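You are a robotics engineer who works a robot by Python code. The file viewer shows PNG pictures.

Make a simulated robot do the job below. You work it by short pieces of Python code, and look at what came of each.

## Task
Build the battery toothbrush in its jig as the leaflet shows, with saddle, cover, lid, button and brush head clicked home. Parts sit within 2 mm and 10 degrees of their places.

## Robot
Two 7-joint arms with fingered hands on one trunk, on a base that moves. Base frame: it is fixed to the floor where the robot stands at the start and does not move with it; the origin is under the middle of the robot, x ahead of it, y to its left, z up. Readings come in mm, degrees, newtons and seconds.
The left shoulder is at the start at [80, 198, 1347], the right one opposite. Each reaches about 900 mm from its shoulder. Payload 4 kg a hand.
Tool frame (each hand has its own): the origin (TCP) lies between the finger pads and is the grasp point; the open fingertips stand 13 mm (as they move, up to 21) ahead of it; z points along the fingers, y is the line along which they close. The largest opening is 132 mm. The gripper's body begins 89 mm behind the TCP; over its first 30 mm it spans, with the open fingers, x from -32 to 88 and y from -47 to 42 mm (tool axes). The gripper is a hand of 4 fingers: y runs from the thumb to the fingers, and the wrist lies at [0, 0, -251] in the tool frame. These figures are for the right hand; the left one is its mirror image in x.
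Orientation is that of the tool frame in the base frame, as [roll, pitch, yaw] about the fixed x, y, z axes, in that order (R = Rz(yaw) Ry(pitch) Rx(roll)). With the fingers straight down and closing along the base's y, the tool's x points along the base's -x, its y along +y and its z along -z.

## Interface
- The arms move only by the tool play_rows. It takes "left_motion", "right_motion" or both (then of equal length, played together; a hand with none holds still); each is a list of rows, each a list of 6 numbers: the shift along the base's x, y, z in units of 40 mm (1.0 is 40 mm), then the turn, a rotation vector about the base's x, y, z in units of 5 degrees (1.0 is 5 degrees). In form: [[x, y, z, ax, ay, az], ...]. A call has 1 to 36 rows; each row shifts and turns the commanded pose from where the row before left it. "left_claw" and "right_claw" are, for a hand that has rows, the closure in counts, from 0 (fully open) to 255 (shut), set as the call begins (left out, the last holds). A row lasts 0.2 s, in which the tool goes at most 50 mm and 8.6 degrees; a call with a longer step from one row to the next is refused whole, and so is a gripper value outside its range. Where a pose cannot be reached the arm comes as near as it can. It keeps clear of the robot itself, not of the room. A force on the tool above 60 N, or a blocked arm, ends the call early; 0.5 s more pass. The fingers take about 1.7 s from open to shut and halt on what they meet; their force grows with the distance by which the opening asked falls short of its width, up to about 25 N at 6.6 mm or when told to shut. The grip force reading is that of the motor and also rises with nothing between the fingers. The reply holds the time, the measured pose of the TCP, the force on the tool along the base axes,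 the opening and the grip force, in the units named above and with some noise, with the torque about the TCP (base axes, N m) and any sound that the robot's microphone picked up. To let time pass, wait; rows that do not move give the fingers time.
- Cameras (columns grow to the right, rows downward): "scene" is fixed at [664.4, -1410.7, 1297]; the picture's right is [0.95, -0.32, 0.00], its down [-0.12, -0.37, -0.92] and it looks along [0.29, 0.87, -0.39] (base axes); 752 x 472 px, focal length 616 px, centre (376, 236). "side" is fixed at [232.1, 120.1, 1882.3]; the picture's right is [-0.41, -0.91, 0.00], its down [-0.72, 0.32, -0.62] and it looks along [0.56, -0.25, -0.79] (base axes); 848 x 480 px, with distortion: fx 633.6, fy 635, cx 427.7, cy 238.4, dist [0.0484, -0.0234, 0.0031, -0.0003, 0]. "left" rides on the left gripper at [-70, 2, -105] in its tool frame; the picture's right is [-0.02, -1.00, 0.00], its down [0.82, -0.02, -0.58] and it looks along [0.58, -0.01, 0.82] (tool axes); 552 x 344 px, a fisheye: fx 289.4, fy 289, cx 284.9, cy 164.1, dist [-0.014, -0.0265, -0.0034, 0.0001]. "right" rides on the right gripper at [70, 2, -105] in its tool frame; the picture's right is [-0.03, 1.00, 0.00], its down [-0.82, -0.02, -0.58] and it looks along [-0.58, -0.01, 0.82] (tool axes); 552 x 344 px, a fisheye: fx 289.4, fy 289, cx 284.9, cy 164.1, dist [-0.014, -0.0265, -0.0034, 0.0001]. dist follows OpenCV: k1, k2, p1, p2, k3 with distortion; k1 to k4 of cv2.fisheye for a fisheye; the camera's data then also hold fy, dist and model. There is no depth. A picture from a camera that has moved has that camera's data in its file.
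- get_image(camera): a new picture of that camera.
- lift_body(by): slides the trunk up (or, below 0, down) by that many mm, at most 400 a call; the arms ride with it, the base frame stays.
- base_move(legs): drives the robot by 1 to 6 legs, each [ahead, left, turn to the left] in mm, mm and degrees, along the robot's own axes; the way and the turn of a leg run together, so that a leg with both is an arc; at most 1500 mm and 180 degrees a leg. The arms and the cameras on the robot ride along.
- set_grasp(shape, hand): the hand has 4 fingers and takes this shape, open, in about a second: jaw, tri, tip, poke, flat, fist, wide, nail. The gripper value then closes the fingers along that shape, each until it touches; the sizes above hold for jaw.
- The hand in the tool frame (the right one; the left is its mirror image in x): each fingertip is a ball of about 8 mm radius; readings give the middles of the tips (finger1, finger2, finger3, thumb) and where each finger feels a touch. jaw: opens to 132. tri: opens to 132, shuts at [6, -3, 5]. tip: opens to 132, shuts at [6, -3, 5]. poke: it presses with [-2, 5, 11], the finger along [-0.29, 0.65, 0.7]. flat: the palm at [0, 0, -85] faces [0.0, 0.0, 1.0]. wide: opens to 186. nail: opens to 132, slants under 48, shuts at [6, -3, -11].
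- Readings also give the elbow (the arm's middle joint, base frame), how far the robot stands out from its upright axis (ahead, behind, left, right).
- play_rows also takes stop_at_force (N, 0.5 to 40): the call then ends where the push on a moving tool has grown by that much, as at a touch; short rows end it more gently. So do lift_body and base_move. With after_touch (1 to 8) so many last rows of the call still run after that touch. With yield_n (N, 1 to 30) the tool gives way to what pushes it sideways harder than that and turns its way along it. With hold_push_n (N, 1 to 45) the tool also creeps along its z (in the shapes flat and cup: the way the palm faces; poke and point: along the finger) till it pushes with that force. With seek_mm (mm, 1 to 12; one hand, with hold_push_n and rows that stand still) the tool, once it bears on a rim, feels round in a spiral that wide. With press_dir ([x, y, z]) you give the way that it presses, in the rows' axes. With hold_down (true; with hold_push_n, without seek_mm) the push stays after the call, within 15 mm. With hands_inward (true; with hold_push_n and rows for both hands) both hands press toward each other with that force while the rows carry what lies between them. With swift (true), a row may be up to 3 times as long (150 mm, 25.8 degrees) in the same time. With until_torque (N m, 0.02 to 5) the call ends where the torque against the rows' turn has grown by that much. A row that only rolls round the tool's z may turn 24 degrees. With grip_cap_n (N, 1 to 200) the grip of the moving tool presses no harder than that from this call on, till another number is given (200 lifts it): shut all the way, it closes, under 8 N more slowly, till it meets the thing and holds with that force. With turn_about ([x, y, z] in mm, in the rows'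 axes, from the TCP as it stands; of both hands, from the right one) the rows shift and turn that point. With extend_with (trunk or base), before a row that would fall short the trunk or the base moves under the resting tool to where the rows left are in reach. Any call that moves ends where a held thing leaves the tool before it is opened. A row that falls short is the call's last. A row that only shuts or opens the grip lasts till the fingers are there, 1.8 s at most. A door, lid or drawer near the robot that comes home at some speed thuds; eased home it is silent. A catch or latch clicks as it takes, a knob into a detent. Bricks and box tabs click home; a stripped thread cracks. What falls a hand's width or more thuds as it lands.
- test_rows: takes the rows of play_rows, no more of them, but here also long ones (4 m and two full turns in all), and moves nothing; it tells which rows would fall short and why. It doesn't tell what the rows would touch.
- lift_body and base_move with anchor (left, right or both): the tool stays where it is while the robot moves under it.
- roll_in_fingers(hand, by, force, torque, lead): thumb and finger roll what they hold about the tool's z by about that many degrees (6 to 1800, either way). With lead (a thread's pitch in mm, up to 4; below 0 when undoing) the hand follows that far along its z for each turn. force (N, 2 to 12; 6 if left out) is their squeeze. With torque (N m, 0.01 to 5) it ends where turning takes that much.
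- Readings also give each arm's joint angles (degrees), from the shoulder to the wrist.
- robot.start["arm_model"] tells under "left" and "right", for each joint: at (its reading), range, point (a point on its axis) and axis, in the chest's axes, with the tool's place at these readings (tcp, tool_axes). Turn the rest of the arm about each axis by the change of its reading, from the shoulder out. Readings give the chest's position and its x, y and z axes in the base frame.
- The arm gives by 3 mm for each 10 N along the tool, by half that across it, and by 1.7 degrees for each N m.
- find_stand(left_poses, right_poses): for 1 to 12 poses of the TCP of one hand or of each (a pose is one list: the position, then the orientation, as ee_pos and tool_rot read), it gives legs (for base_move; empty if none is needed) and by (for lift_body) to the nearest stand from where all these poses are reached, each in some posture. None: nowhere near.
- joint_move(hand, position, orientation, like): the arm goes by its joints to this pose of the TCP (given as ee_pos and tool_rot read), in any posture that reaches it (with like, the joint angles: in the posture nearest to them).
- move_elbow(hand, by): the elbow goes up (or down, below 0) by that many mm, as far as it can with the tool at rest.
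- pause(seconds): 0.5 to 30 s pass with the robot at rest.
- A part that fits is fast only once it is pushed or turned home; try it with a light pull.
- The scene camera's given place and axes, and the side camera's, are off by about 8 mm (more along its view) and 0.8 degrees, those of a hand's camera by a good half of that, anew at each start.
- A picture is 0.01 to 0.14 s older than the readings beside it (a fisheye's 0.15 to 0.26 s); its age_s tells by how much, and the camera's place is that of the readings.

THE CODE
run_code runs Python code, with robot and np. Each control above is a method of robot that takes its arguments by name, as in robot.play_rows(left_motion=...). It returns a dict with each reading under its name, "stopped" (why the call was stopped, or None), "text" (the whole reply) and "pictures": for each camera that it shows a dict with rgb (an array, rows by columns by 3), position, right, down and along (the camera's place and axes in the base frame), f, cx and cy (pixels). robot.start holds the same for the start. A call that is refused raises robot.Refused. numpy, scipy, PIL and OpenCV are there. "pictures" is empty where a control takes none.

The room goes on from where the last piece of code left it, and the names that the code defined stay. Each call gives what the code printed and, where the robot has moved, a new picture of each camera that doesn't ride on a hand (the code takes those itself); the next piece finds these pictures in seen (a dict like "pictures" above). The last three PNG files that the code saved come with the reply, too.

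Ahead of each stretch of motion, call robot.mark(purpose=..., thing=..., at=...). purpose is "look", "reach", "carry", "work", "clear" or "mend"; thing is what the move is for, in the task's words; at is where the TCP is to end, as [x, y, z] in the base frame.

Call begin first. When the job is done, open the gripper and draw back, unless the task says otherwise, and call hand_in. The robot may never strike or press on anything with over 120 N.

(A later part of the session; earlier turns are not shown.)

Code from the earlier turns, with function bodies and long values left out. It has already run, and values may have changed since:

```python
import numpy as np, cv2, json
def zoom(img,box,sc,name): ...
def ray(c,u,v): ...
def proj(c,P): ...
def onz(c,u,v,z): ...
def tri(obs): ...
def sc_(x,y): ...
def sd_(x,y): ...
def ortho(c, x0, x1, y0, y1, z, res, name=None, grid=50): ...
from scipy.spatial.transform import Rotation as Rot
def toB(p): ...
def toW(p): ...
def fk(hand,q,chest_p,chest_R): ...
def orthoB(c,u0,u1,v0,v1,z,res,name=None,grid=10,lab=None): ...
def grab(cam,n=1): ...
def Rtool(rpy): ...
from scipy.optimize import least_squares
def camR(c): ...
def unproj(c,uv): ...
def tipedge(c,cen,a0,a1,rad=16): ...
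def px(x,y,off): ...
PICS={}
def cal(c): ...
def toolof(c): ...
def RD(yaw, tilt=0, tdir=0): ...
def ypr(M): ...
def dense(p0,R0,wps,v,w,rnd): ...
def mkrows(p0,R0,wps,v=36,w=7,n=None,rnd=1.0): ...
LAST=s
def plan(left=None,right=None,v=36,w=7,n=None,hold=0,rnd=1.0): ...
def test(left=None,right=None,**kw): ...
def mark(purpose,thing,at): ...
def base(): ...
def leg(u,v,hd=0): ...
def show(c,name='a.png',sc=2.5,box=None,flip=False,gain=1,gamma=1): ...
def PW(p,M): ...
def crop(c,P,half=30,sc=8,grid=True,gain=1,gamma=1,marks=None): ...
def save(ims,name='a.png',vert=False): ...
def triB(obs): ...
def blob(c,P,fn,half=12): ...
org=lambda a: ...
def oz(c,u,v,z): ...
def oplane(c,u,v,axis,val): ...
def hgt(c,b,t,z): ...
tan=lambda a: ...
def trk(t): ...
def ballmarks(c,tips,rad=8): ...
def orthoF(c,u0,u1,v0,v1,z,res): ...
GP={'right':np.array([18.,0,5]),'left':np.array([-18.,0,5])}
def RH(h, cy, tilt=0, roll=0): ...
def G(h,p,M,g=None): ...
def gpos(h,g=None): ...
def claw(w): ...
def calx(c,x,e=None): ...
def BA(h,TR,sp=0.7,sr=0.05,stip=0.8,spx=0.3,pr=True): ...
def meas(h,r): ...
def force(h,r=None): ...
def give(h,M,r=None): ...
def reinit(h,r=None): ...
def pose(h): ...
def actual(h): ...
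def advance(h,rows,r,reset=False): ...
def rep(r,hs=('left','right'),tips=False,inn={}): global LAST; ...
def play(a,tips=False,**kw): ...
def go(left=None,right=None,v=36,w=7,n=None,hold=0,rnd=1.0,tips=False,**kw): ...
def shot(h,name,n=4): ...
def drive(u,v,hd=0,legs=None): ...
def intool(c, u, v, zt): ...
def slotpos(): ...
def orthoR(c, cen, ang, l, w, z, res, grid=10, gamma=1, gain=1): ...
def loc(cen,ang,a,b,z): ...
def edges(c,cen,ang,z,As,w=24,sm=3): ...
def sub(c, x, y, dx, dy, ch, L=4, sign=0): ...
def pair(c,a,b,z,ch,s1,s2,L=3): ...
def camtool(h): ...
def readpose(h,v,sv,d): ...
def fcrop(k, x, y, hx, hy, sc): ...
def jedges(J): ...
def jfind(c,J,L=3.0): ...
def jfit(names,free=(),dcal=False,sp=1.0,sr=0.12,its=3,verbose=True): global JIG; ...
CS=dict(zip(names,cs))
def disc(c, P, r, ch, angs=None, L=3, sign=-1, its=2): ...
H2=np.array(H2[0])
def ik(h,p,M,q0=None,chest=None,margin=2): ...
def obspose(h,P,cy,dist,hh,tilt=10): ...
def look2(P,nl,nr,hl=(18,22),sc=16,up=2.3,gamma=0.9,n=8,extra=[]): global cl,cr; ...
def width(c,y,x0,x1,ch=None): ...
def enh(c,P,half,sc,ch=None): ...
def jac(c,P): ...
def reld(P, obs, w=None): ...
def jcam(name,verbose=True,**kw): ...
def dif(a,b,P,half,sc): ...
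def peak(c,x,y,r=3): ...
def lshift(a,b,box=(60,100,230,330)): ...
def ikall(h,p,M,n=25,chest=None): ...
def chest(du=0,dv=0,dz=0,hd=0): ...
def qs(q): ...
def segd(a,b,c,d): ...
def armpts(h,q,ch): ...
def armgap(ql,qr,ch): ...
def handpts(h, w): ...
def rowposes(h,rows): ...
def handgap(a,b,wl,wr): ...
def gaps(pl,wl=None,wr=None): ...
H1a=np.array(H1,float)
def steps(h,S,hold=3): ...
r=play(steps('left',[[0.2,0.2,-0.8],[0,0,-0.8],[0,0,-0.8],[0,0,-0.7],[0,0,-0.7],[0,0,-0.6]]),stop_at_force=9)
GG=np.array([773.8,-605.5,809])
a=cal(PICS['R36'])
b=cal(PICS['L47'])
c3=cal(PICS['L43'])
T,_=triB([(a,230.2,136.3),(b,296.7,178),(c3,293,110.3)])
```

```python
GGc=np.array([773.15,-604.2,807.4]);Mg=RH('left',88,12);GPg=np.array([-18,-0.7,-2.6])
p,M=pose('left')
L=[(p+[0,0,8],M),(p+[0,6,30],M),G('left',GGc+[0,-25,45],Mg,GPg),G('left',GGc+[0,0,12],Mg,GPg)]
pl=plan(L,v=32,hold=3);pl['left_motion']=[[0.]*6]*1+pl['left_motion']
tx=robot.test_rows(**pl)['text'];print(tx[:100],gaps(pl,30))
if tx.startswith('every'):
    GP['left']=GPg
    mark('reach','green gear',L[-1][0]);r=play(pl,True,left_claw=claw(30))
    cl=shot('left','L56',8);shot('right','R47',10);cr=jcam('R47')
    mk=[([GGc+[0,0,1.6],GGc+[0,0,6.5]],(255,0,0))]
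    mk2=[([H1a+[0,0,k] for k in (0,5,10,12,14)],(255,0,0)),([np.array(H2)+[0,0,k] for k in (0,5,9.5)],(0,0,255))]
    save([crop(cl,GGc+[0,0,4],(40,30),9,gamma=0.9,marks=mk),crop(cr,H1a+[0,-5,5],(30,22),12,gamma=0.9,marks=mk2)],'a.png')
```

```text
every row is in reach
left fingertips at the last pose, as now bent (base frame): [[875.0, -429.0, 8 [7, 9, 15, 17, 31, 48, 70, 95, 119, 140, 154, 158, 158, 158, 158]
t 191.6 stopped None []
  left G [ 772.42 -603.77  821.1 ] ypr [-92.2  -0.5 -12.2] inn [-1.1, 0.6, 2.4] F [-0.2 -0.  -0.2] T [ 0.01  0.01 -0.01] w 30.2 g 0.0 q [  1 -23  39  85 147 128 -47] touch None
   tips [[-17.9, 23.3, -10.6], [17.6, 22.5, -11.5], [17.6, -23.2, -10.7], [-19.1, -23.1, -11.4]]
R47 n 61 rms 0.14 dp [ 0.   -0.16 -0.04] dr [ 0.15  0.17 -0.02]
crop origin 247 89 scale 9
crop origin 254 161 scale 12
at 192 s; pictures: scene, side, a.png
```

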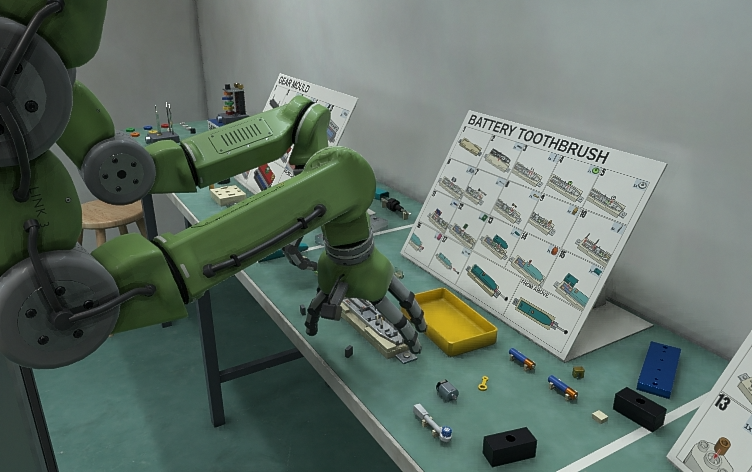

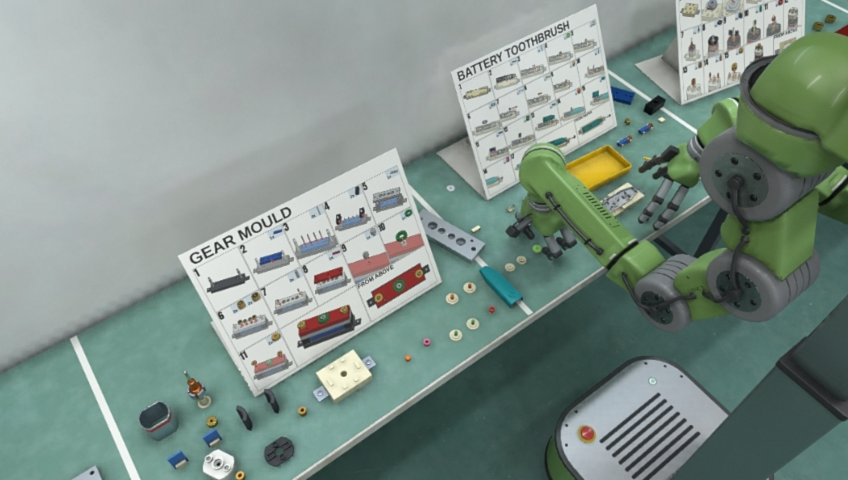

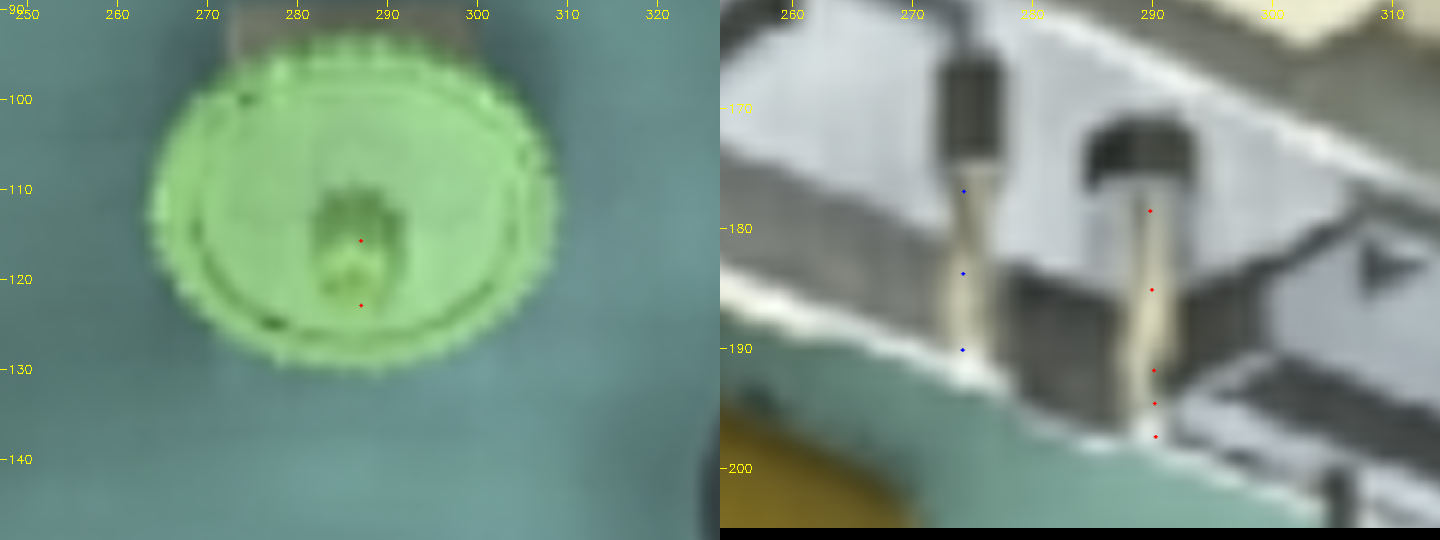

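```python
def edgefit(c,P0,r,sign=1,ch=None,zs=0,arc=(0,360),free_z=True,n=48,wd=3.0,fitr=False):
    # fit a horizontal circle to colour edges; ch maps rgb->scalar that is high inside
    im=ch(c['rgbf'].astype(np.float32));P=np.array(P0,float);rr=r
    an=np.radians(np.linspace(arc[0],arc[1],n,endpoint=False));D=np.c_[np.cos(an),np.sin(an),0*an]
    for it in range(4):
        q=proj(c,toW(P+rr*D));q2=proj(c,toW(P+(rr+0.2)*D));t=np.gradient(q,axis=0);nr=np.c_[t[:,1],-t[:,0]];nr/=np.linalg.norm(nr,axis=1)[:,None];nr*=np.sign(((q2-q)*nr).sum(1))[:,None]
        s=np.arange(-wd,wd+.01,0.1);X=q[:,None]+nr[:,None]*s[None,:,None]
        V=cv2.remap(im,X[...,0].astype(np.float32),X[...,1].astype(np.float32),cv2.INTER_CUBIC)
        g=np.clip(-np.gradient(V,axis=1)*sign,0,None)**3;e=q+nr*((g*s).sum(1)/(g.sum(1)+1e-9))[:,None]
        def f(x):
            PP=np.array([x[0],x[1],x[2] if free_z else P0[2]]);R_=x[3] if fitr else r
            return ((proj(c,toW(PP+R_*D))-e)*nr).sum(1)
        o=least_squares(f,np.r_[P,rr],loss='soft_l1',f_scale=0.3);P=o.x[:3].copy()
        if not free_z:P[2]=P0[2]
        if fitr: rr=o.x[3]
    return P,rr,np.sqrt(np.mean(o.fun**2))
grn=lambda im: im[...,1]-im[...,2]
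for k in ('L47','L46','L49','L56','R36','R40'):
    c=cal(PICS[k]);az=np.degrees(np.arctan2(*(GGc-toB(c['position']))[1::-1]))
    P0=oz(c,286.3,112.2,809) if k=='L56' else [773.1,-604.2,809]
    print(k,edgefit(c,P0,9.65,ch=grn,arc=(az-100,az+100),free_z=False,fitr=True))
print(readpose('left') if False else '', gpos('left'))
```

```text
L47 (array([ 772.88, -604.37,  809.  ]), np.float64(9.464257520654627), np.float64(0.30948822063158143))
L46 (array([ 773.09, -603.59,  809.  ]), np.float64(9.459427818539025), np.float64(0.37103751885976527))
L49 (array([ 772.13, -606.03,  809.  ]), np.float64(8.806417412770879), np.float64(0.46404230378823175))
L56 (array([ 772.84, -602.78,  809.  ]), np.float64(9.567101858293736), np.float64(0.12496177264000292))
R36 (array([ 773.59, -604.11,  809.  ]), np.float64(9.529163993216718), np.float64(0.16706763001794303))
R40 (array([ 773.12, -603.24,  809.  ]), np.float64(9.592019935445236), np.float64(0.1723851801922268))
 [ 772.42 -603.77  821.1 ]
at 192 s; pictures: none, as the robot has not moved
```

```python
tg=np.array([772.85,-603.3,807.1])
mark('reach','green gear',G('left',tg,Mg)[0])
r=go([G('left',tg,Mg)],n=4,hold=3)
cl=shot('left','L57',8);P,rr,e=edgefit(cl,oz(cl,286.3,136,809),9.55,ch=grn,arc=(170,370),free_z=True);print(P,rr,e,'tool',cl['tool'][1].T@(P-cl['tool'][0]))
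save([crop(cl,GGc+[0,0,2],(44,30),9,gamma=0.9,marks=[([gpos('left')+[0,0,1.8]],(255,0,0))])],'a.png')
```

```text
t 193.1 stopped None []
  left G [ 772.89 -603.55  807.09] ypr [-92.1  -0.5 -12.1] inn [0.0, -0.6, 0.1] F [0.2 0.  0.1] T [-0.01 -0.01  0.01] w 30.2 g 0.1 q [  1 -22  37  84 149 125 -45] touch None
[ 772.79 -603.62  809.64] 9.55 0.18502245456217836 tool [-17.4   -0.6   -5.08]
crop origin 242 109 scale 9
at 193 s; pictures: scene, side, a.png
```

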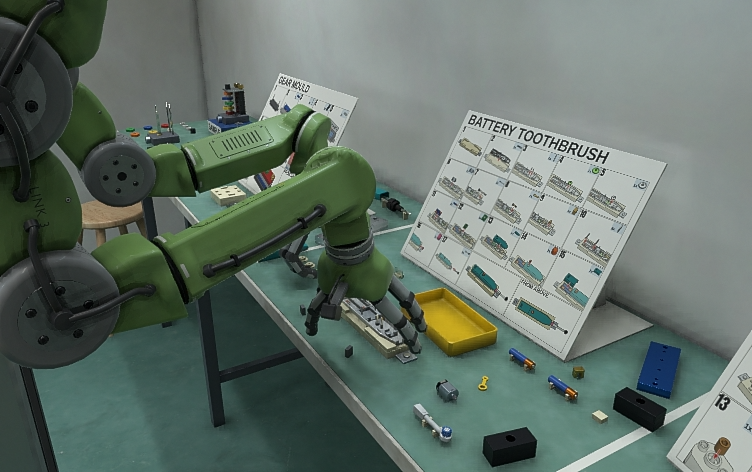

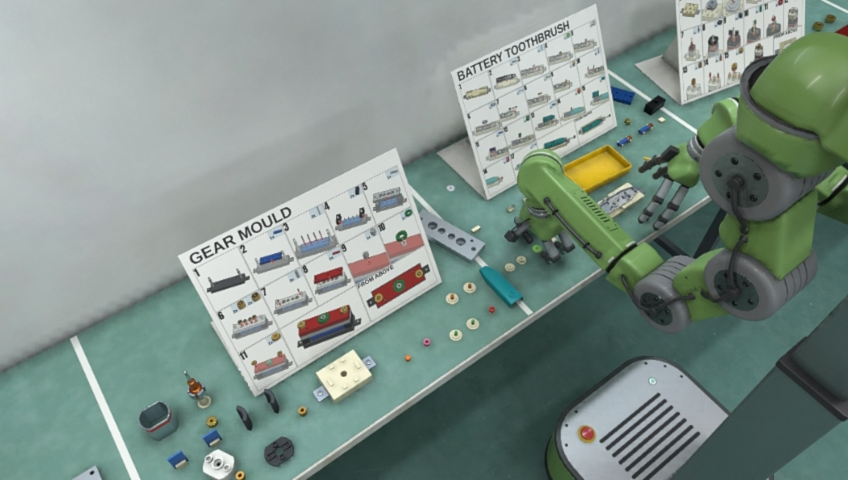

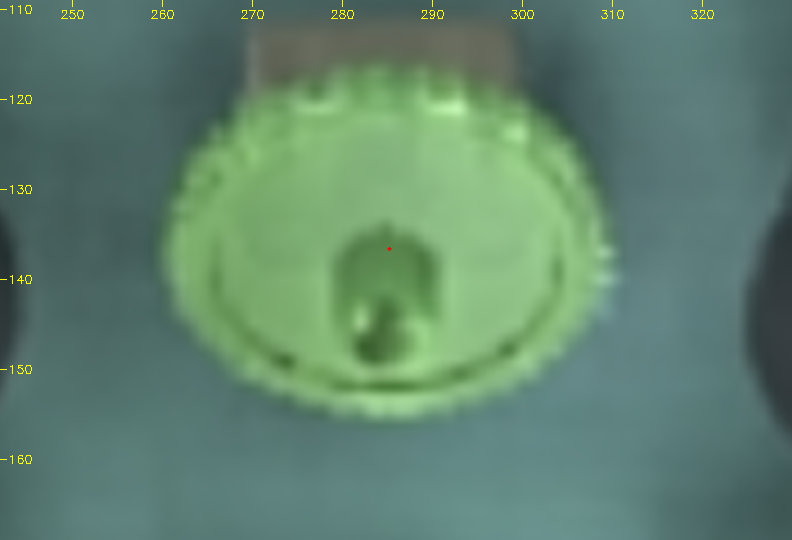

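```python
r=play({'left_motion':[[0.]*6]*6},True,left_claw=255,grip_cap_n=8)
cl=shot('left','L58',8);im1=crop(cl,(285,136),(44,30),9,gamma=0.9)
p,M=pose('left');mark('carry','green gear',p+[0,0,12])
r=go([(p+[0,0,12],Mg)],n=3,hold=3,tips=True)
cl=shot('left','L59',8)
save([im1,crop(cl,(285,136),(44,30),9,gamma=0.9)],'a.png')
```

```text
t 195.3 stopped None []
  left G [ 772.89 -603.55  807.09] ypr [-92.1  -0.5 -12.1] inn [0.5, -0.3, 0.4] F [-0.  -0.   0.9] T [-0.   -0.02  0.  ] w 6.0 g 7.5 q [  1 -22  37  84 149 125 -45] touch [[-17.1, 8.1, -2.9], None, None, [-17.4, -10.9, -3.1]]
   tips [[-17.9, 12.8, -10.0], [17.5, 6.3, -12.8], [19.0, -5.7, -11.6], [-18.5, -15.9, -9.7]]
crop origin 241 106 scale 9
t 196.6 stopped None []
  left G [ 773.13 -603.37  819.17] ypr [-92.1  -0.4 -11.9] inn [0.8, 0.6, -0.0] F [-0.1 -0.1  0.1] T [-0.02 -0.01 -0.02] w 5.5 g 7.7 q [  1 -23  39  85 147 127 -46] touch [[-17.7, 7.7, -2.8], None, None, [-17.6, -11.0, -2.7]]
   tips [[-17.9, 12.8, -10.0], [17.5, 6.3, -12.8], [19.0, -5.7, -11.6], [-18.5, -15.9, -9.7]]
crop origin 241 106 scale 9
at 197 s; pictures: scene, side, a.png
```

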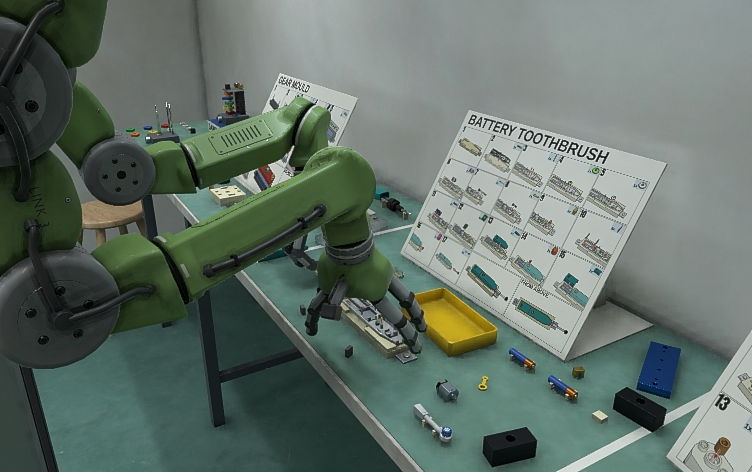

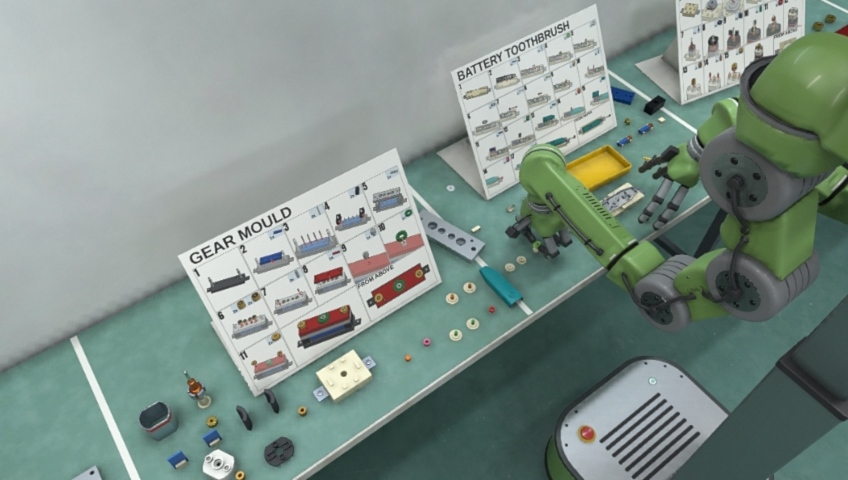

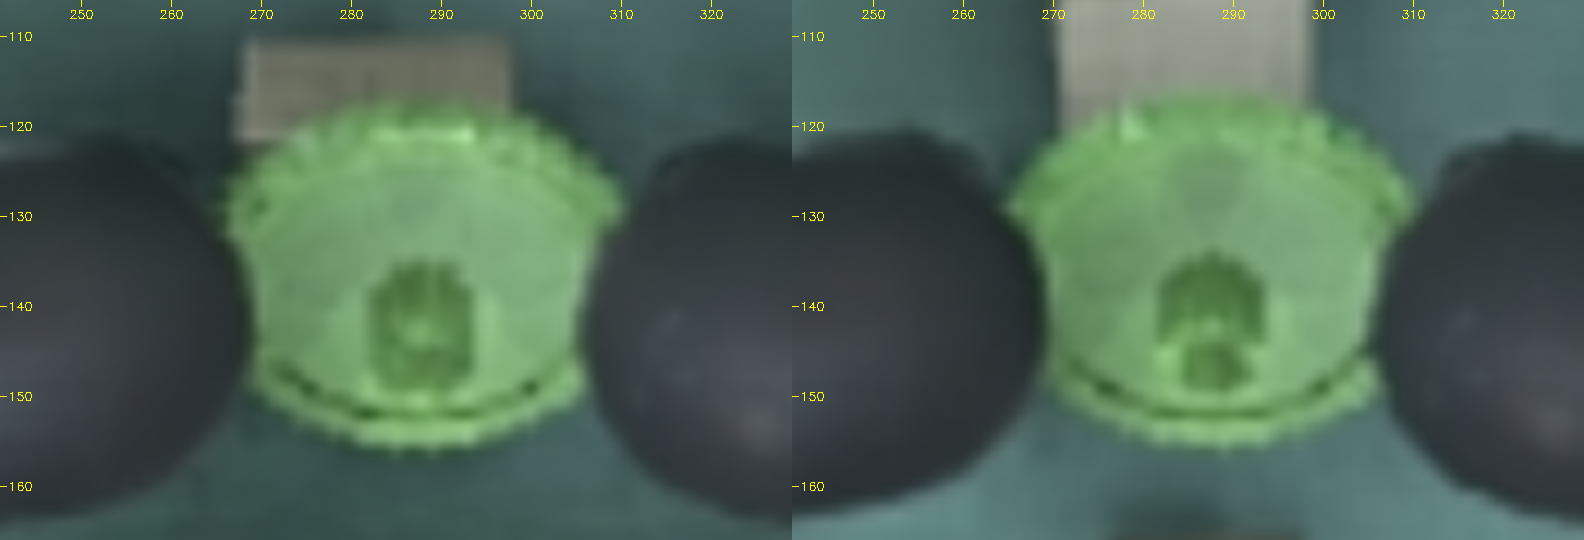

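```python
P,rr,e=edgefit(cl,oz(cl,287.7,138,gpos('left')[2]+2.4),9.55,ch=grn,arc=(225,315),free_z=False,n=20);print(P,e,'tool',cl['tool'][1].T@(P-cl['tool'][0]))
GB=np.array([-17.85,-1.7,-2.9]);GP['left']=GB
PT=H1a+[0,0,13.6]
hov=PT+[-0.2,-0.6,3.0];g=gpos('left')
L=[G('left',g+[0,-25,28],Mg),G('left',hov+[0,25,16],Mg),G('left',hov+[0,0,9],Mg),G('left',hov,Mg)]
pl=plan(L,v=30,hold=4);tx=robot.test_rows(**pl)['text'];print(tx[:100],gaps(pl,20))
print(armgap(ik('left',*L[-1])[0],LAST['right_joint angles'],chest()))
if tx.startswith('every') and min(gaps(pl,20))>3:
    mark('carry','green gear',L[-1][0]);r=play(pl)
    look2(H1a+[0,0,6],'L60','R48',hl=(34,36),sc=10,up=7.6)
```

```text
[ 774.17 -603.84  821.57] 0.10935456571463943 tool [-17.08  -1.76  -4.86]
every row is in reach
left fingertips at the last pose, as now bent (base frame): [[904.0, -649.0, 8 [155, 141, 120, 96, 72, 49, 29, 17, 16, 11, 11, 11, 11, 11, 11]
148.90535777780408
t 199.7 stopped None []
  left G [ 764.65 -824.65  834.03] ypr [-91.8  -0.3 -11.7] inn [0.5, 0.5, -1.7] F [-0.1 -0.3 -0.3] T [ 0.    0.   -0.01] w 5.5 g 8.2 q [-35  -9  32  81 149 121  -7] touch [[-17.5, 7.7, -2.7], None, None, [-17.2, -11.3, -3.0]]
L60 n 22 rms 0.38 dp [0.07 0.88 0.58] dr [-0.18  0.03 -0.02]
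R48 n 58 rms 0.32 dp [ 0.08 -0.53 -0.19] dr [ 0.15  0.13 -0.03]
crop origin 254 89 scale 10
crop origin 257 159 scale 10
at 200 s; pictures: scene, side, a.png
```

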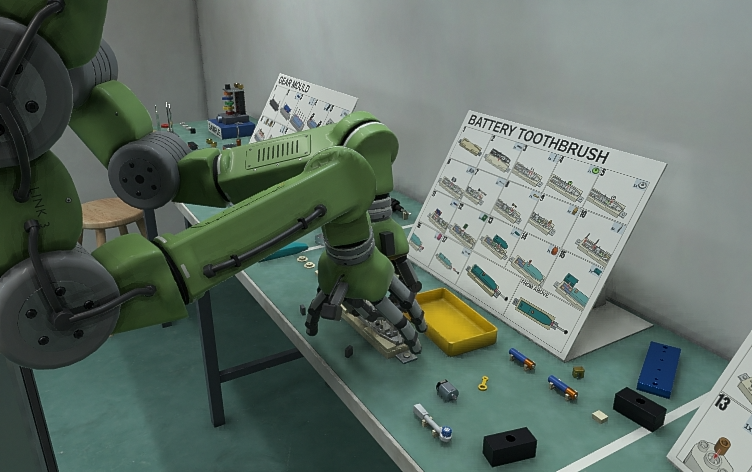

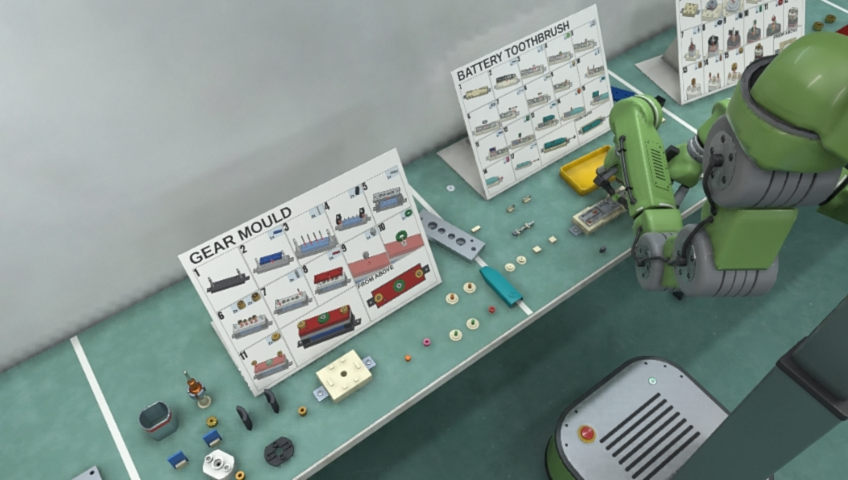

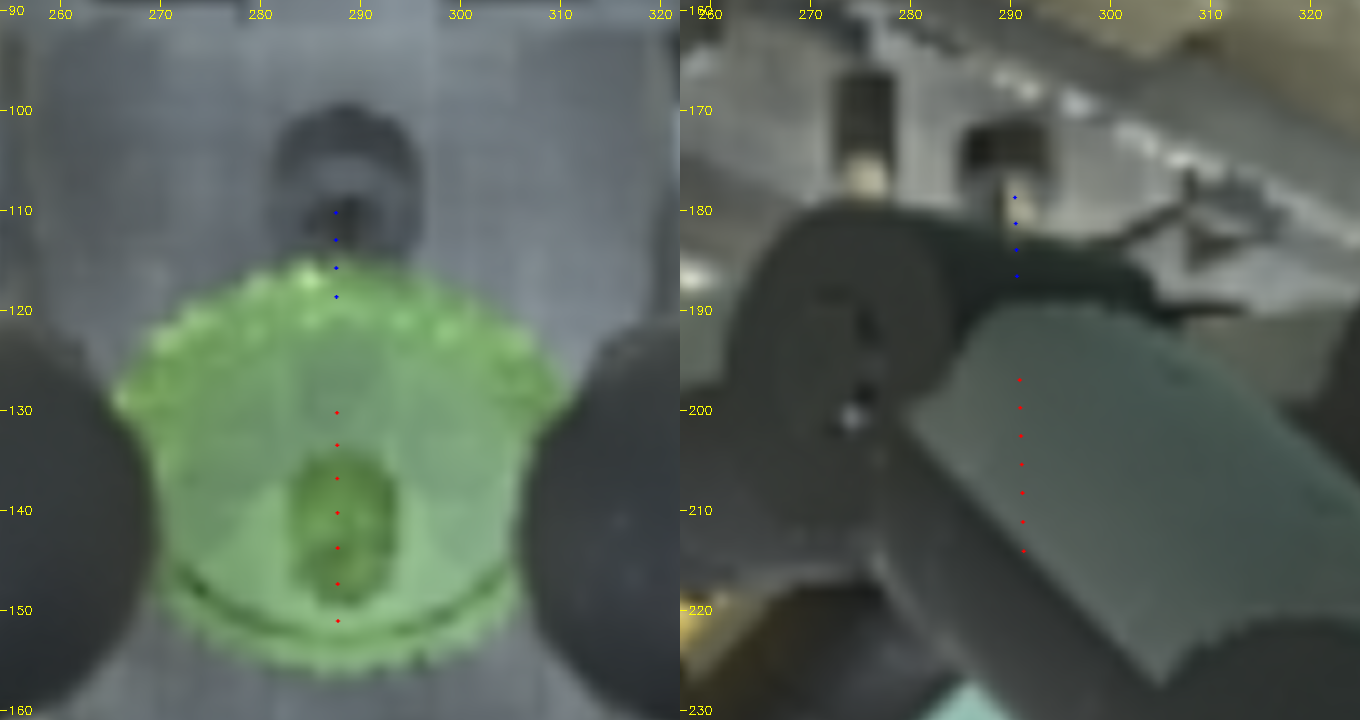

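```python
def edges(c,pts,out,ch,wd=2.5,sign=1):
    im=ch(c['rgbf'].astype(np.float32));q=proj(c,toW(pts));q2=proj(c,toW(out));t=np.gradient(q,axis=0);nr=np.c_[t[:,1],-t[:,0]];nr/=np.linalg.norm(nr,axis=1)[:,None];nr*=np.sign(((q2-q)*nr).sum(1))[:,None]
    s=np.arange(-wd,wd+.01,0.1);X=q[:,None]+nr[:,None]*s[None,:,None]
    V=cv2.remap(im,X[...,0].astype(np.float32),X[...,1].astype(np.float32),cv2.INTER_CUBIC)
    g=np.clip(-np.gradient(V,axis=1)*sign,0,None)**3
    return q+nr*((g*s).sum(1)/(g.sum(1)+1e-9))[:,None],nr
def discfit(c,P0,r,th,ch,az,half=(48,55),fixz=None,fixtilt=None,fitth=False):
    # P = centre of the top face; far arc on the top edge, near arc on the bottom edge; az = direction camera -> disc
    ax=np.array([np.cos(np.radians(az+90)),np.sin(np.radians(az+90)),0])
    def model(x,dr=0):
        Rm=Rot.from_rotvec(ax*np.radians(x[3] if fixtilt is None else fixtilt)).as_matrix();out=[]
        for a0,h,dz in ((az,half[0],0),(az+180,half[1],-(x[4] if fitth else th))):
            an=np.radians(np.linspace(a0-h,a0+h,20));out.append(np.array([x[0],x[1],x[2] if fixz is None else fixz])+np.c_[(r+dr)*np.cos(an),(r+dr)*np.sin(an),0*an+dz]@Rm.T)
        return out
    x=np.r_[P0,0,th]
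    for it in range(4):
        E=[edges(c,a,b,ch) for a,b in zip(model(x),model(x,0.2))]
        o=least_squares(lambda x:np.concatenate([((proj(c,toW(m))-e)*nr).sum(1) for m,(e,nr) in zip(model(x),E)]),x,loss='soft_l1',f_scale=0.3);x=o.x
    return x,np.sqrt(np.mean(o.fun**2))
c=cal(PICS['L57']);x,e=discfit(c,[772.8,-603.6,809.6],9.55,2.2,grn,268,fixz=809.6,fixtilt=0,fitth=True);print(x,e);th=x[4]
for k in ('L58','L59','L60'):
    c=cal(PICS[k]);p,M=c['tool'];P0=p+M@[-17.3,-1.7,-5];x,e=discfit(c,P0,9.55,th,grn,268,fixz=P0[2]);print(k,x[:4].round(2),round(e,2),(M.T@(np.r_[x[:2],P0[2]]-p)).round(2))
```

```text
[ 772.84 -603.71  809.6    -0.      1.51] 0.18604105441897176
L58 [ 773.91 -604.08  809.66    0.18] 0.21 [-17.    -1.73  -4.93]
L59 [ 774.13 -603.6  -459.05   -0.89] 0.14 [-17.29  -1.71  -5.  ]
L60 [ 764.75 -824.65 2237.67   -3.85] 0.17 [-17.42  -1.81  -5.02]
at 200 s; pictures: none, as the robot has not moved
```

```python
c=cal(PICS['L60'])
for z in (817.3,817.8,818.4): print(oz(c,288.6,109.8,z))
gray=lambda im: im.mean(2)
# base of the boss: near arc of the foot circle
for z in (813.5,814,814.5): print(edgefit(c,[765,-825,z],3.4,sign=-1,ch=gray,arc=(10,166),free_z=False,n=20,wd=2))
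for k in ('L50','L52','L53','L54'):
    c2=CS[k];print(k,edgefit(c2,[764.3,-824.3,814.5],3.4,sign=-1,ch=gray,arc=(4,160),free_z=False,n=20,wd=2))
print(edgefit(CS['L60'],[765,-824.3,814.5],3.4,sign=-1,ch=gray,arc=(10,166),free_z=False,n=20,wd=2))
print(oz(CS['L50'],286.2,100.4,818.4),oz(CS['L53'],283,106.7,818.4),oz(CS['L60'],288.6,109.8,818.4),oz(CS['R47'],289.3,178.3,818.4),oz(CS['R48'],290.2,178.3,818.4))
```

```text
[ 765.09 -824.88  817.3 ]
[ 765.09 -824.51  817.8 ]
[ 765.09 -824.07  818.4 ]
(array([ 765.  , -825.37,  813.5 ]), 3.4, np.float64(0.14503352683981427))
(array([ 765.  , -825.03,  814.  ]), 3.4, np.float64(0.15244299209297466))
(array([ 764.99, -824.7 ,  814.5 ]), 3.4, np.float64(0.16197835385858145))
L50 (array([ 764.19, -824.51,  814.5 ]), 3.4, np.float64(0.12139855149087928))
L52 (array([ 764.44, -823.95,  814.5 ]), 3.4, np.float64(0.21702925246864505))
L53 (array([ 764.15, -824.1 ,  814.5 ]), 3.4, np.float64(0.16734058813321778))
L54 (array([ 764.05, -823.17,  814.5 ]), 3.4, np.float64(0.2824510764676537))
(array([ 764.97, -824.69,  814.5 ]), 3.4, np.float64(0.14821694528323545))
[ 764.22 -824.27  818.4 ] [ 764.22 -824.07  818.4 ] [ 765.07 -824.12  818.4 ] [ 764.57 -824.82  818.4 ] [ 764.33 -824.82  818.4 ]
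at 200 s; pictures: none, as the robot has not moved
```

```python
GB=np.array([-17.42,-1.8,-3.5]);GP['left']=GB
g=gpos('left');print(g)
Mg2=RH('left',88,7.5);tg=np.array([765.0,-824.75,0])
L=[G('left',tg+[0,0,g[2]-0.8],Mg2),G('left',tg+[0,0,827.3],Mg2)]
pl=plan(L[:1],n=2);p1,M1_=L[0]
pl['left_motion']+= [[0,0,-(g[2]-0.8-827.3)/6/40,0,0,0]]*6+[[0.]*6]*3
print(gaps(pl,20),robot.test_rows(**pl)['text'][:50])
mark('work','green gear',L[-1][0])
r=play(pl,stop_at_force=2.5)
look2(H1a+[0,0,6],'L61','R49',hl=(34,36),sc=10,up=7.6)
```

```text
[ 764.74 -824.96  834.7 ]
[12, 12, 12, 11, 11, 11, 10, 10, 10, 10, 10] every row is in reach
left fingertips at the last 
t 201.3 stopped stopped in row 5 (left hand): the force on the tool changed by as much as was asked; the commanded pose now lies on the row's line, as far along as the tool got ["stopped in row 5 (left hand): the force on the tool changed by as much as was asked; the commanded pose now lies on the row's line, as far along as the tool got"]
  left G [ 765.56 -825.33  833.81] ypr [-92.   -0.3  -7.5] inn ([0.6, -0.6, 6.5], 'reset') F [-0.4  0.3 -0.6] T [ 0.01 -0.01  0.  ] w 6.0 g 7.8 q [-37  -7  32  78 144 123  -7] touch [[-17.5, 8.3, -2.7], None, None, [-16.8, -11.5, -2.7]]
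L61 n 16 rms 0.27 dp [-0.32 -0.03  0.1 ] dr [-0.01 -0.04 -0.02]
R49 n 53 rms 0.23 dp [ 0.09 -0.54 -0.22] dr [ 0.14  0.11 -0.06]
crop origin 252 90 scale 10
crop origin 257 159 scale 10
at 201 s; pictures: scene, side, a.png
```

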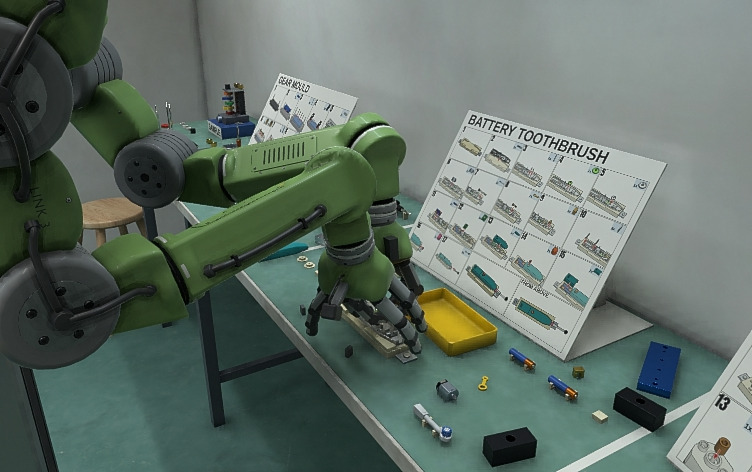

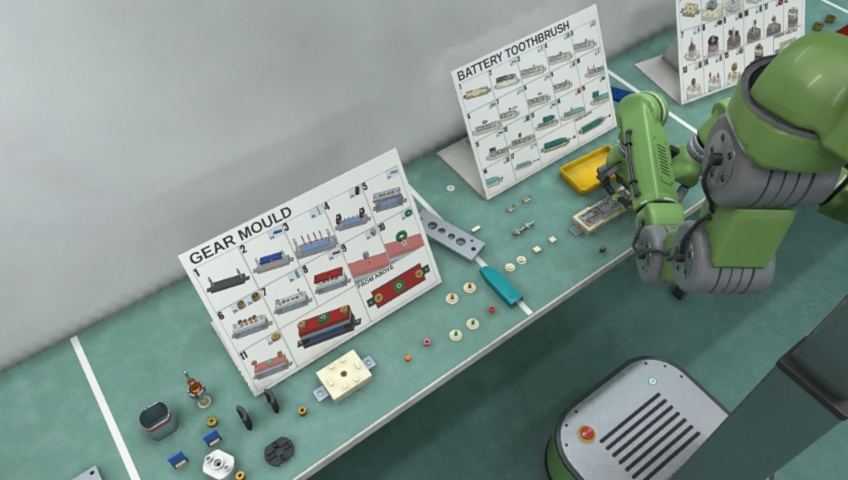

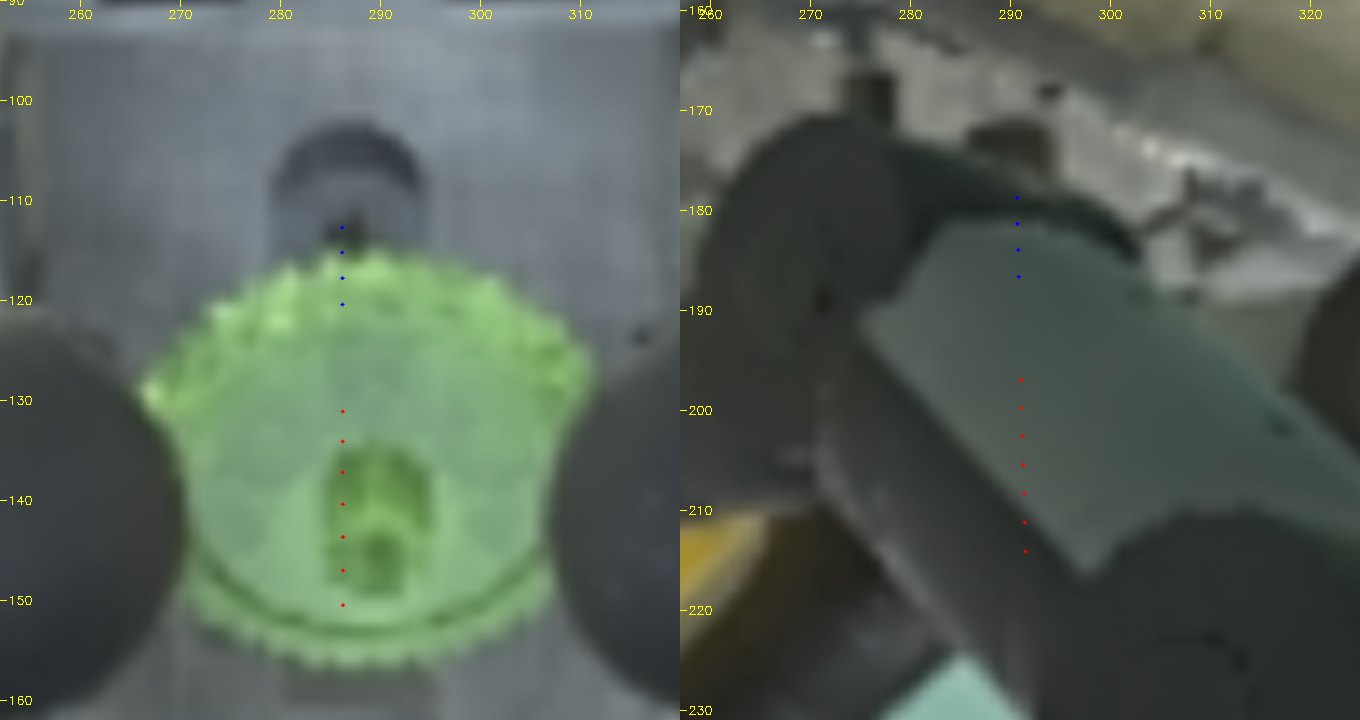

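```python
def gearoff(k):
    out=[]
    for c in (cal(PICS[k]),CS[k]):
        p,M=c['tool'];P0=p+M@[-17.35,-1.9,-5];x,e=discfit(c,P0,9.55,th,grn,268,fixz=P0[2])
        B,_,e2=edgefit(c,oz(c,*bpx,818.4)*[1,1,0]+[0,0,814.5],3.4,sign=-1,ch=gray,arc=(10,166),free_z=False,n=20,wd=2)
        print('gear top',np.r_[x[:2],P0[2]].round(2),'tilt',x[3].round(1),'boss',B.round(2),'off',(x[:2]-B[:2]).round(2),round(e,2),round(e2,2))
bpx=(286.7,112.5);gearoff('L61');print(oz(CS['L61'],286.7,112.3,818.4))
```

```text
gear top [ 766.03 -825.27  835.31] tilt -0.5 boss [ 765.19 -824.69  814.5 ] off [ 0.84 -0.58] 0.26 0.17
gear top [ 765.75 -825.3   835.41] tilt -0.5 boss [ 764.93 -824.78  814.5 ] off [ 0.83 -0.52] 0.26 0.16
[ 764.83 -824.14  818.4 ]
at 201 s; pictures: none, as the robot has not moved
```

```python
r=play(steps('left',[[-0.85,0.7,0],[0,0,-1],[0,0,-1],[0,0,-1]],hold=4));print(r['left_mean force'])
look2(H1a+[0,0,6],'L62','R50',hl=(34,36),sc=10,up=7.6)
bpx=proj(CS['L62'],toW([764.85,-824.3,818.4]))[0];gearoff('L62')
```

```text
t 203.1 stopped None []
  left G [ 764.7  -824.51  832.26] ypr [-92.   -0.3  -7.5] inn [-0.5, -0.1, 1.2] F [-0.1  0.2  4.9] T [ 0.09 -0.03 -0.05] w 6.1 g 7.6 q [-37  -7  32  78 144 123  -7] touch [[-16.4, 7.5, -2.9], None, None, [-18.1, -11.9, -3.3]]
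[-0.12, 0.17, 4.86]
L62 n 15 rms 0.33 dp [-0.31 -0.16  1.48] dr [-0.03  0.07  0.03]
R50 n 51 rms 0.23 dp [-0.04 -0.58 -0.47] dr [ 0.21  0.08 -0.  ]
crop origin 255 91 scale 10
crop origin 257 159 scale 10
gear top [ 765.24 -824.64  833.76] tilt 0.7 boss [ 765.29 -823.88  814.5 ] off [-0.05 -0.77] 0.27 0.14
gear top [ 764.85 -824.85  835.27] tilt 0.6 boss [ 764.9  -824.98  814.5 ] off [-0.04  0.14] 0.27 0.15
at 203 s; pictures: scene, side, a.png
```

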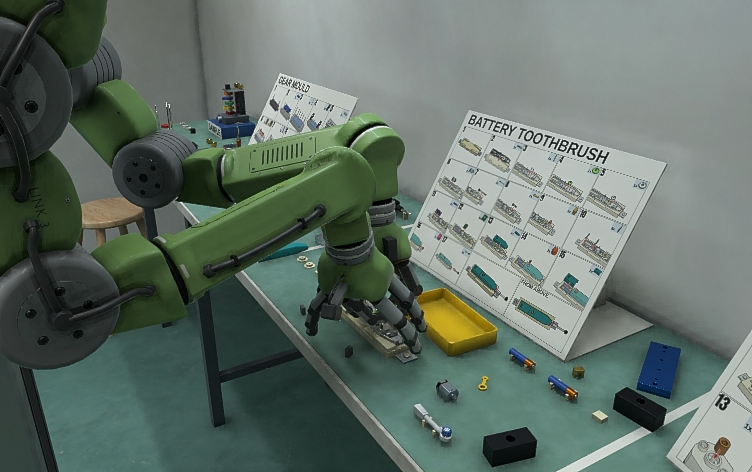

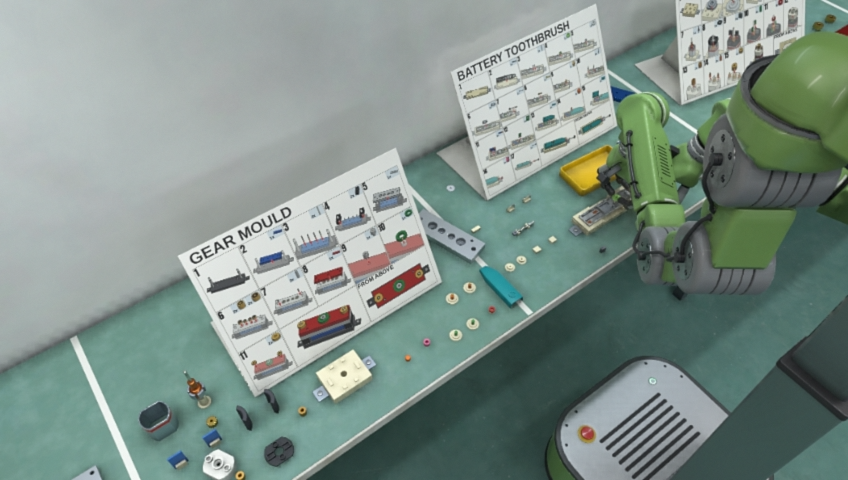

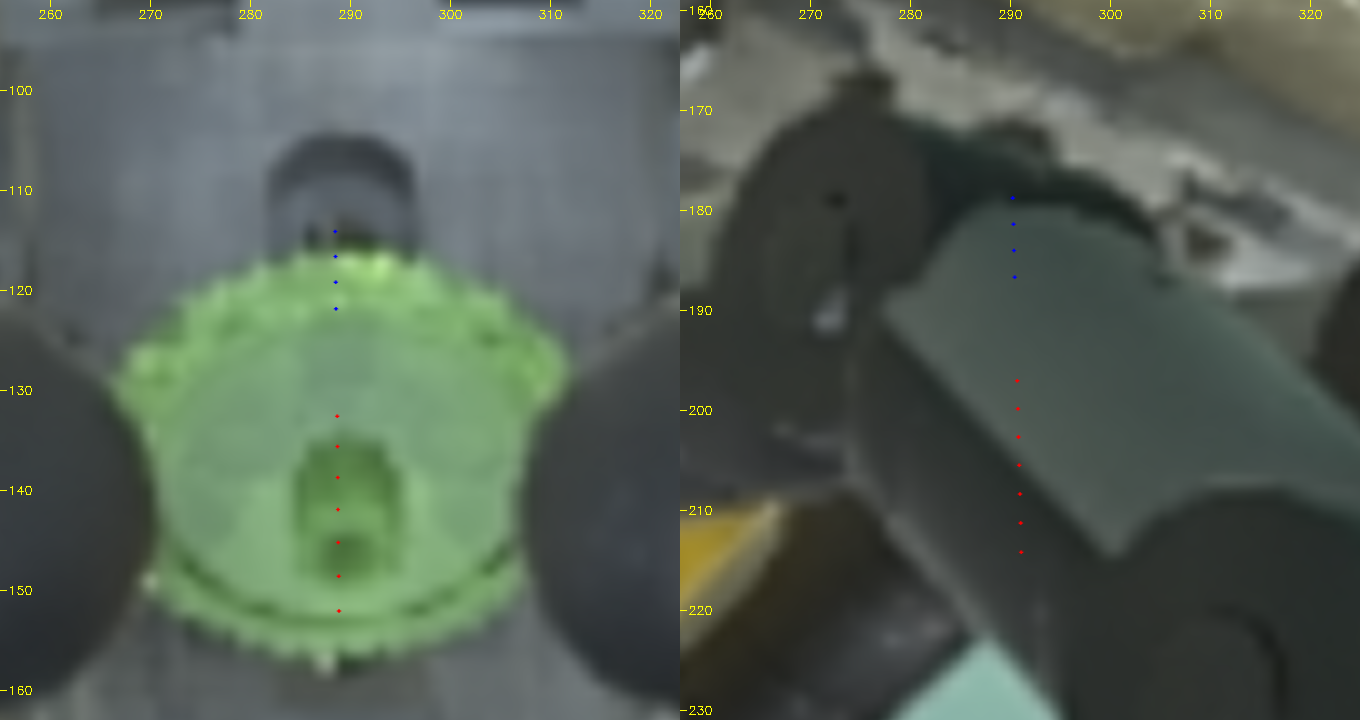

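```python
r=play(steps('left',[[0,0.25,0.6],[0,0.3,0],[0,0.3,0],[0,0.25,0],[0,0,-0.6],[0,0,-0.6]],hold=4));print(r['left_mean force'])
look2(H1a+[0,0,6],'L63','R51',hl=(34,36),sc=10,up=7.6)
bpx=proj(CS['L63'],toW([764.85,-824.3,818.4]))[0];gearoff('L63')
```

```text
t 205.2 stopped None []
  left G [ 764.75 -823.34  832.25] ypr [-92.   -0.3  -7.5] inn [-0.8, -1.2, 0.8] F [0.2 0.4 6.8] T [ 0.12 -0.01  0.  ] w 6.4 g 8.2 q [-37  -7  32  78 144 123  -7] touch [[-16.8, 7.3, -3.0], None, None, [-17.2, -12.2, -2.8]]
[0.12, 0.42, 6.81]
L63 n 12 rms 0.2 dp [-0.24  0.    1.12] dr [-0.02  0.01 -0.  ]
R51 n 52 rms 0.19 dp [-0.17 -0.51 -0.55] dr [0.21 0.03 0.  ]
crop origin 254 95 scale 10
crop origin 256 159 scale 10
gear top [ 765.42 -823.65  833.74] tilt 1.5 boss [ 765.2  -823.59  814.5 ] off [ 0.22 -0.06] 0.31 0.11
gear top [ 765.16 -823.68  834.89] tilt 1.4 boss [ 764.94 -824.32  814.5 ] off [0.21 0.64] 0.31 0.11
at 205 s; pictures: scene, side, a.png
```

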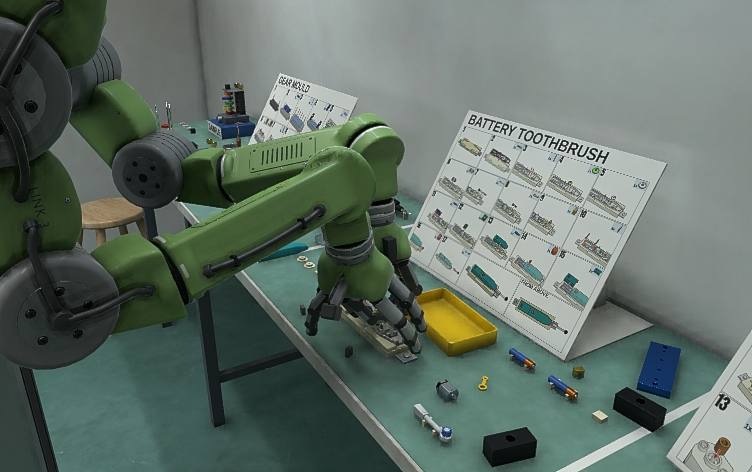

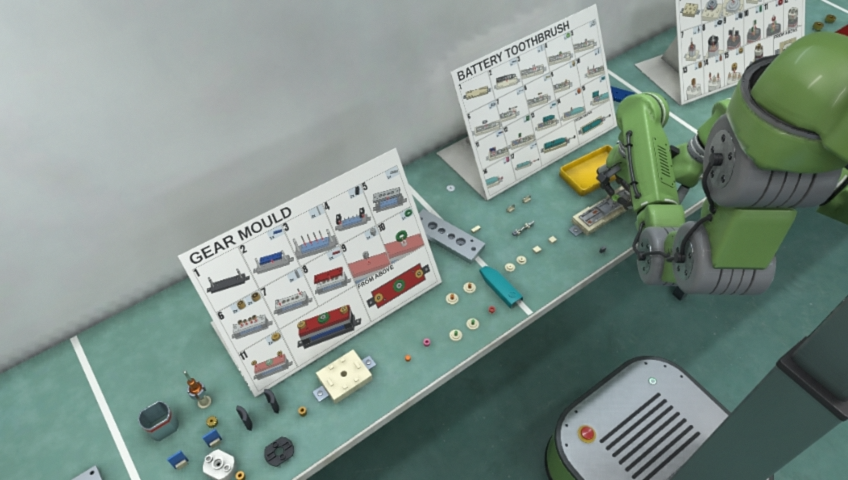

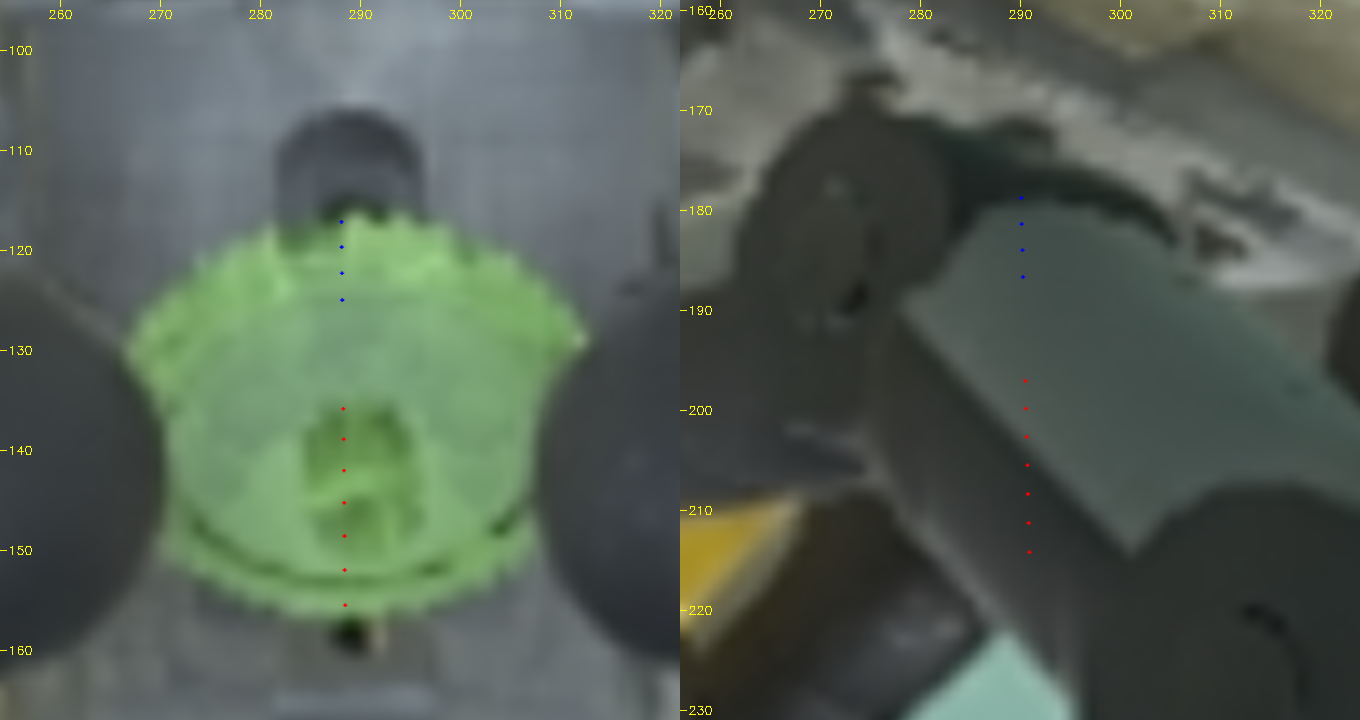

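```python
c=CS['R47']
for u in (764.3,764.7):
    print('R47 bosses',oplane(c,274.6,176.3,0,u).round(2),oplane(c,289.2,178.0,0,u).round(2),'tops',oplane(c,274.4,191,0,u).round(2),oplane(c,289.6,196.5,0,u).round(2))
c=CS['L63'];print(toB(c['position']))
for z in (831,832,833): print('front pin',oz(c,289.2,158.3,z).round(2), 'gear far edge',oz(c,289.5,156.9,z+2).round(2),'centre',oz(c,289.6,138.7,z+2).round(2))
show(c,'a.png',3)
save([crop(CS['R47'],H1a+[0,-5,8],(24,22),20,gamma=1.3)],'b.png')
```

```text
R47 bosses [ 764.3  -837.52  821.86] [ 764.3  -825.15  818.42] tops [ 764.3  -837.6   832.41] [ 764.3  -825.17  832.17]
R47 bosses [ 764.7  -837.2   821.55] [ 764.7  -824.79  818.1 ] tops [ 764.7  -837.28  832.14] [ 764.7  -824.81  831.9 ]
[ 764.87 -753.69  924.54]
front pin [ 764.86 -837.39  831.  ] gear far edge [ 764.99 -834.81  833.  ] centre [ 765.11 -825.05  833.  ]
front pin [ 764.86 -836.5   832.  ] gear far edge [ 764.99 -833.93  834.  ] centre [ 765.11 -824.27  834.  ]
front pin [ 764.86 -835.6   833.  ] gear far edge [ 764.99 -833.04  835.  ] centre [ 765.11 -823.49  835.  ]
crop origin 260 165 scale 20
at 205 s; pictures: a.png, b.png
```

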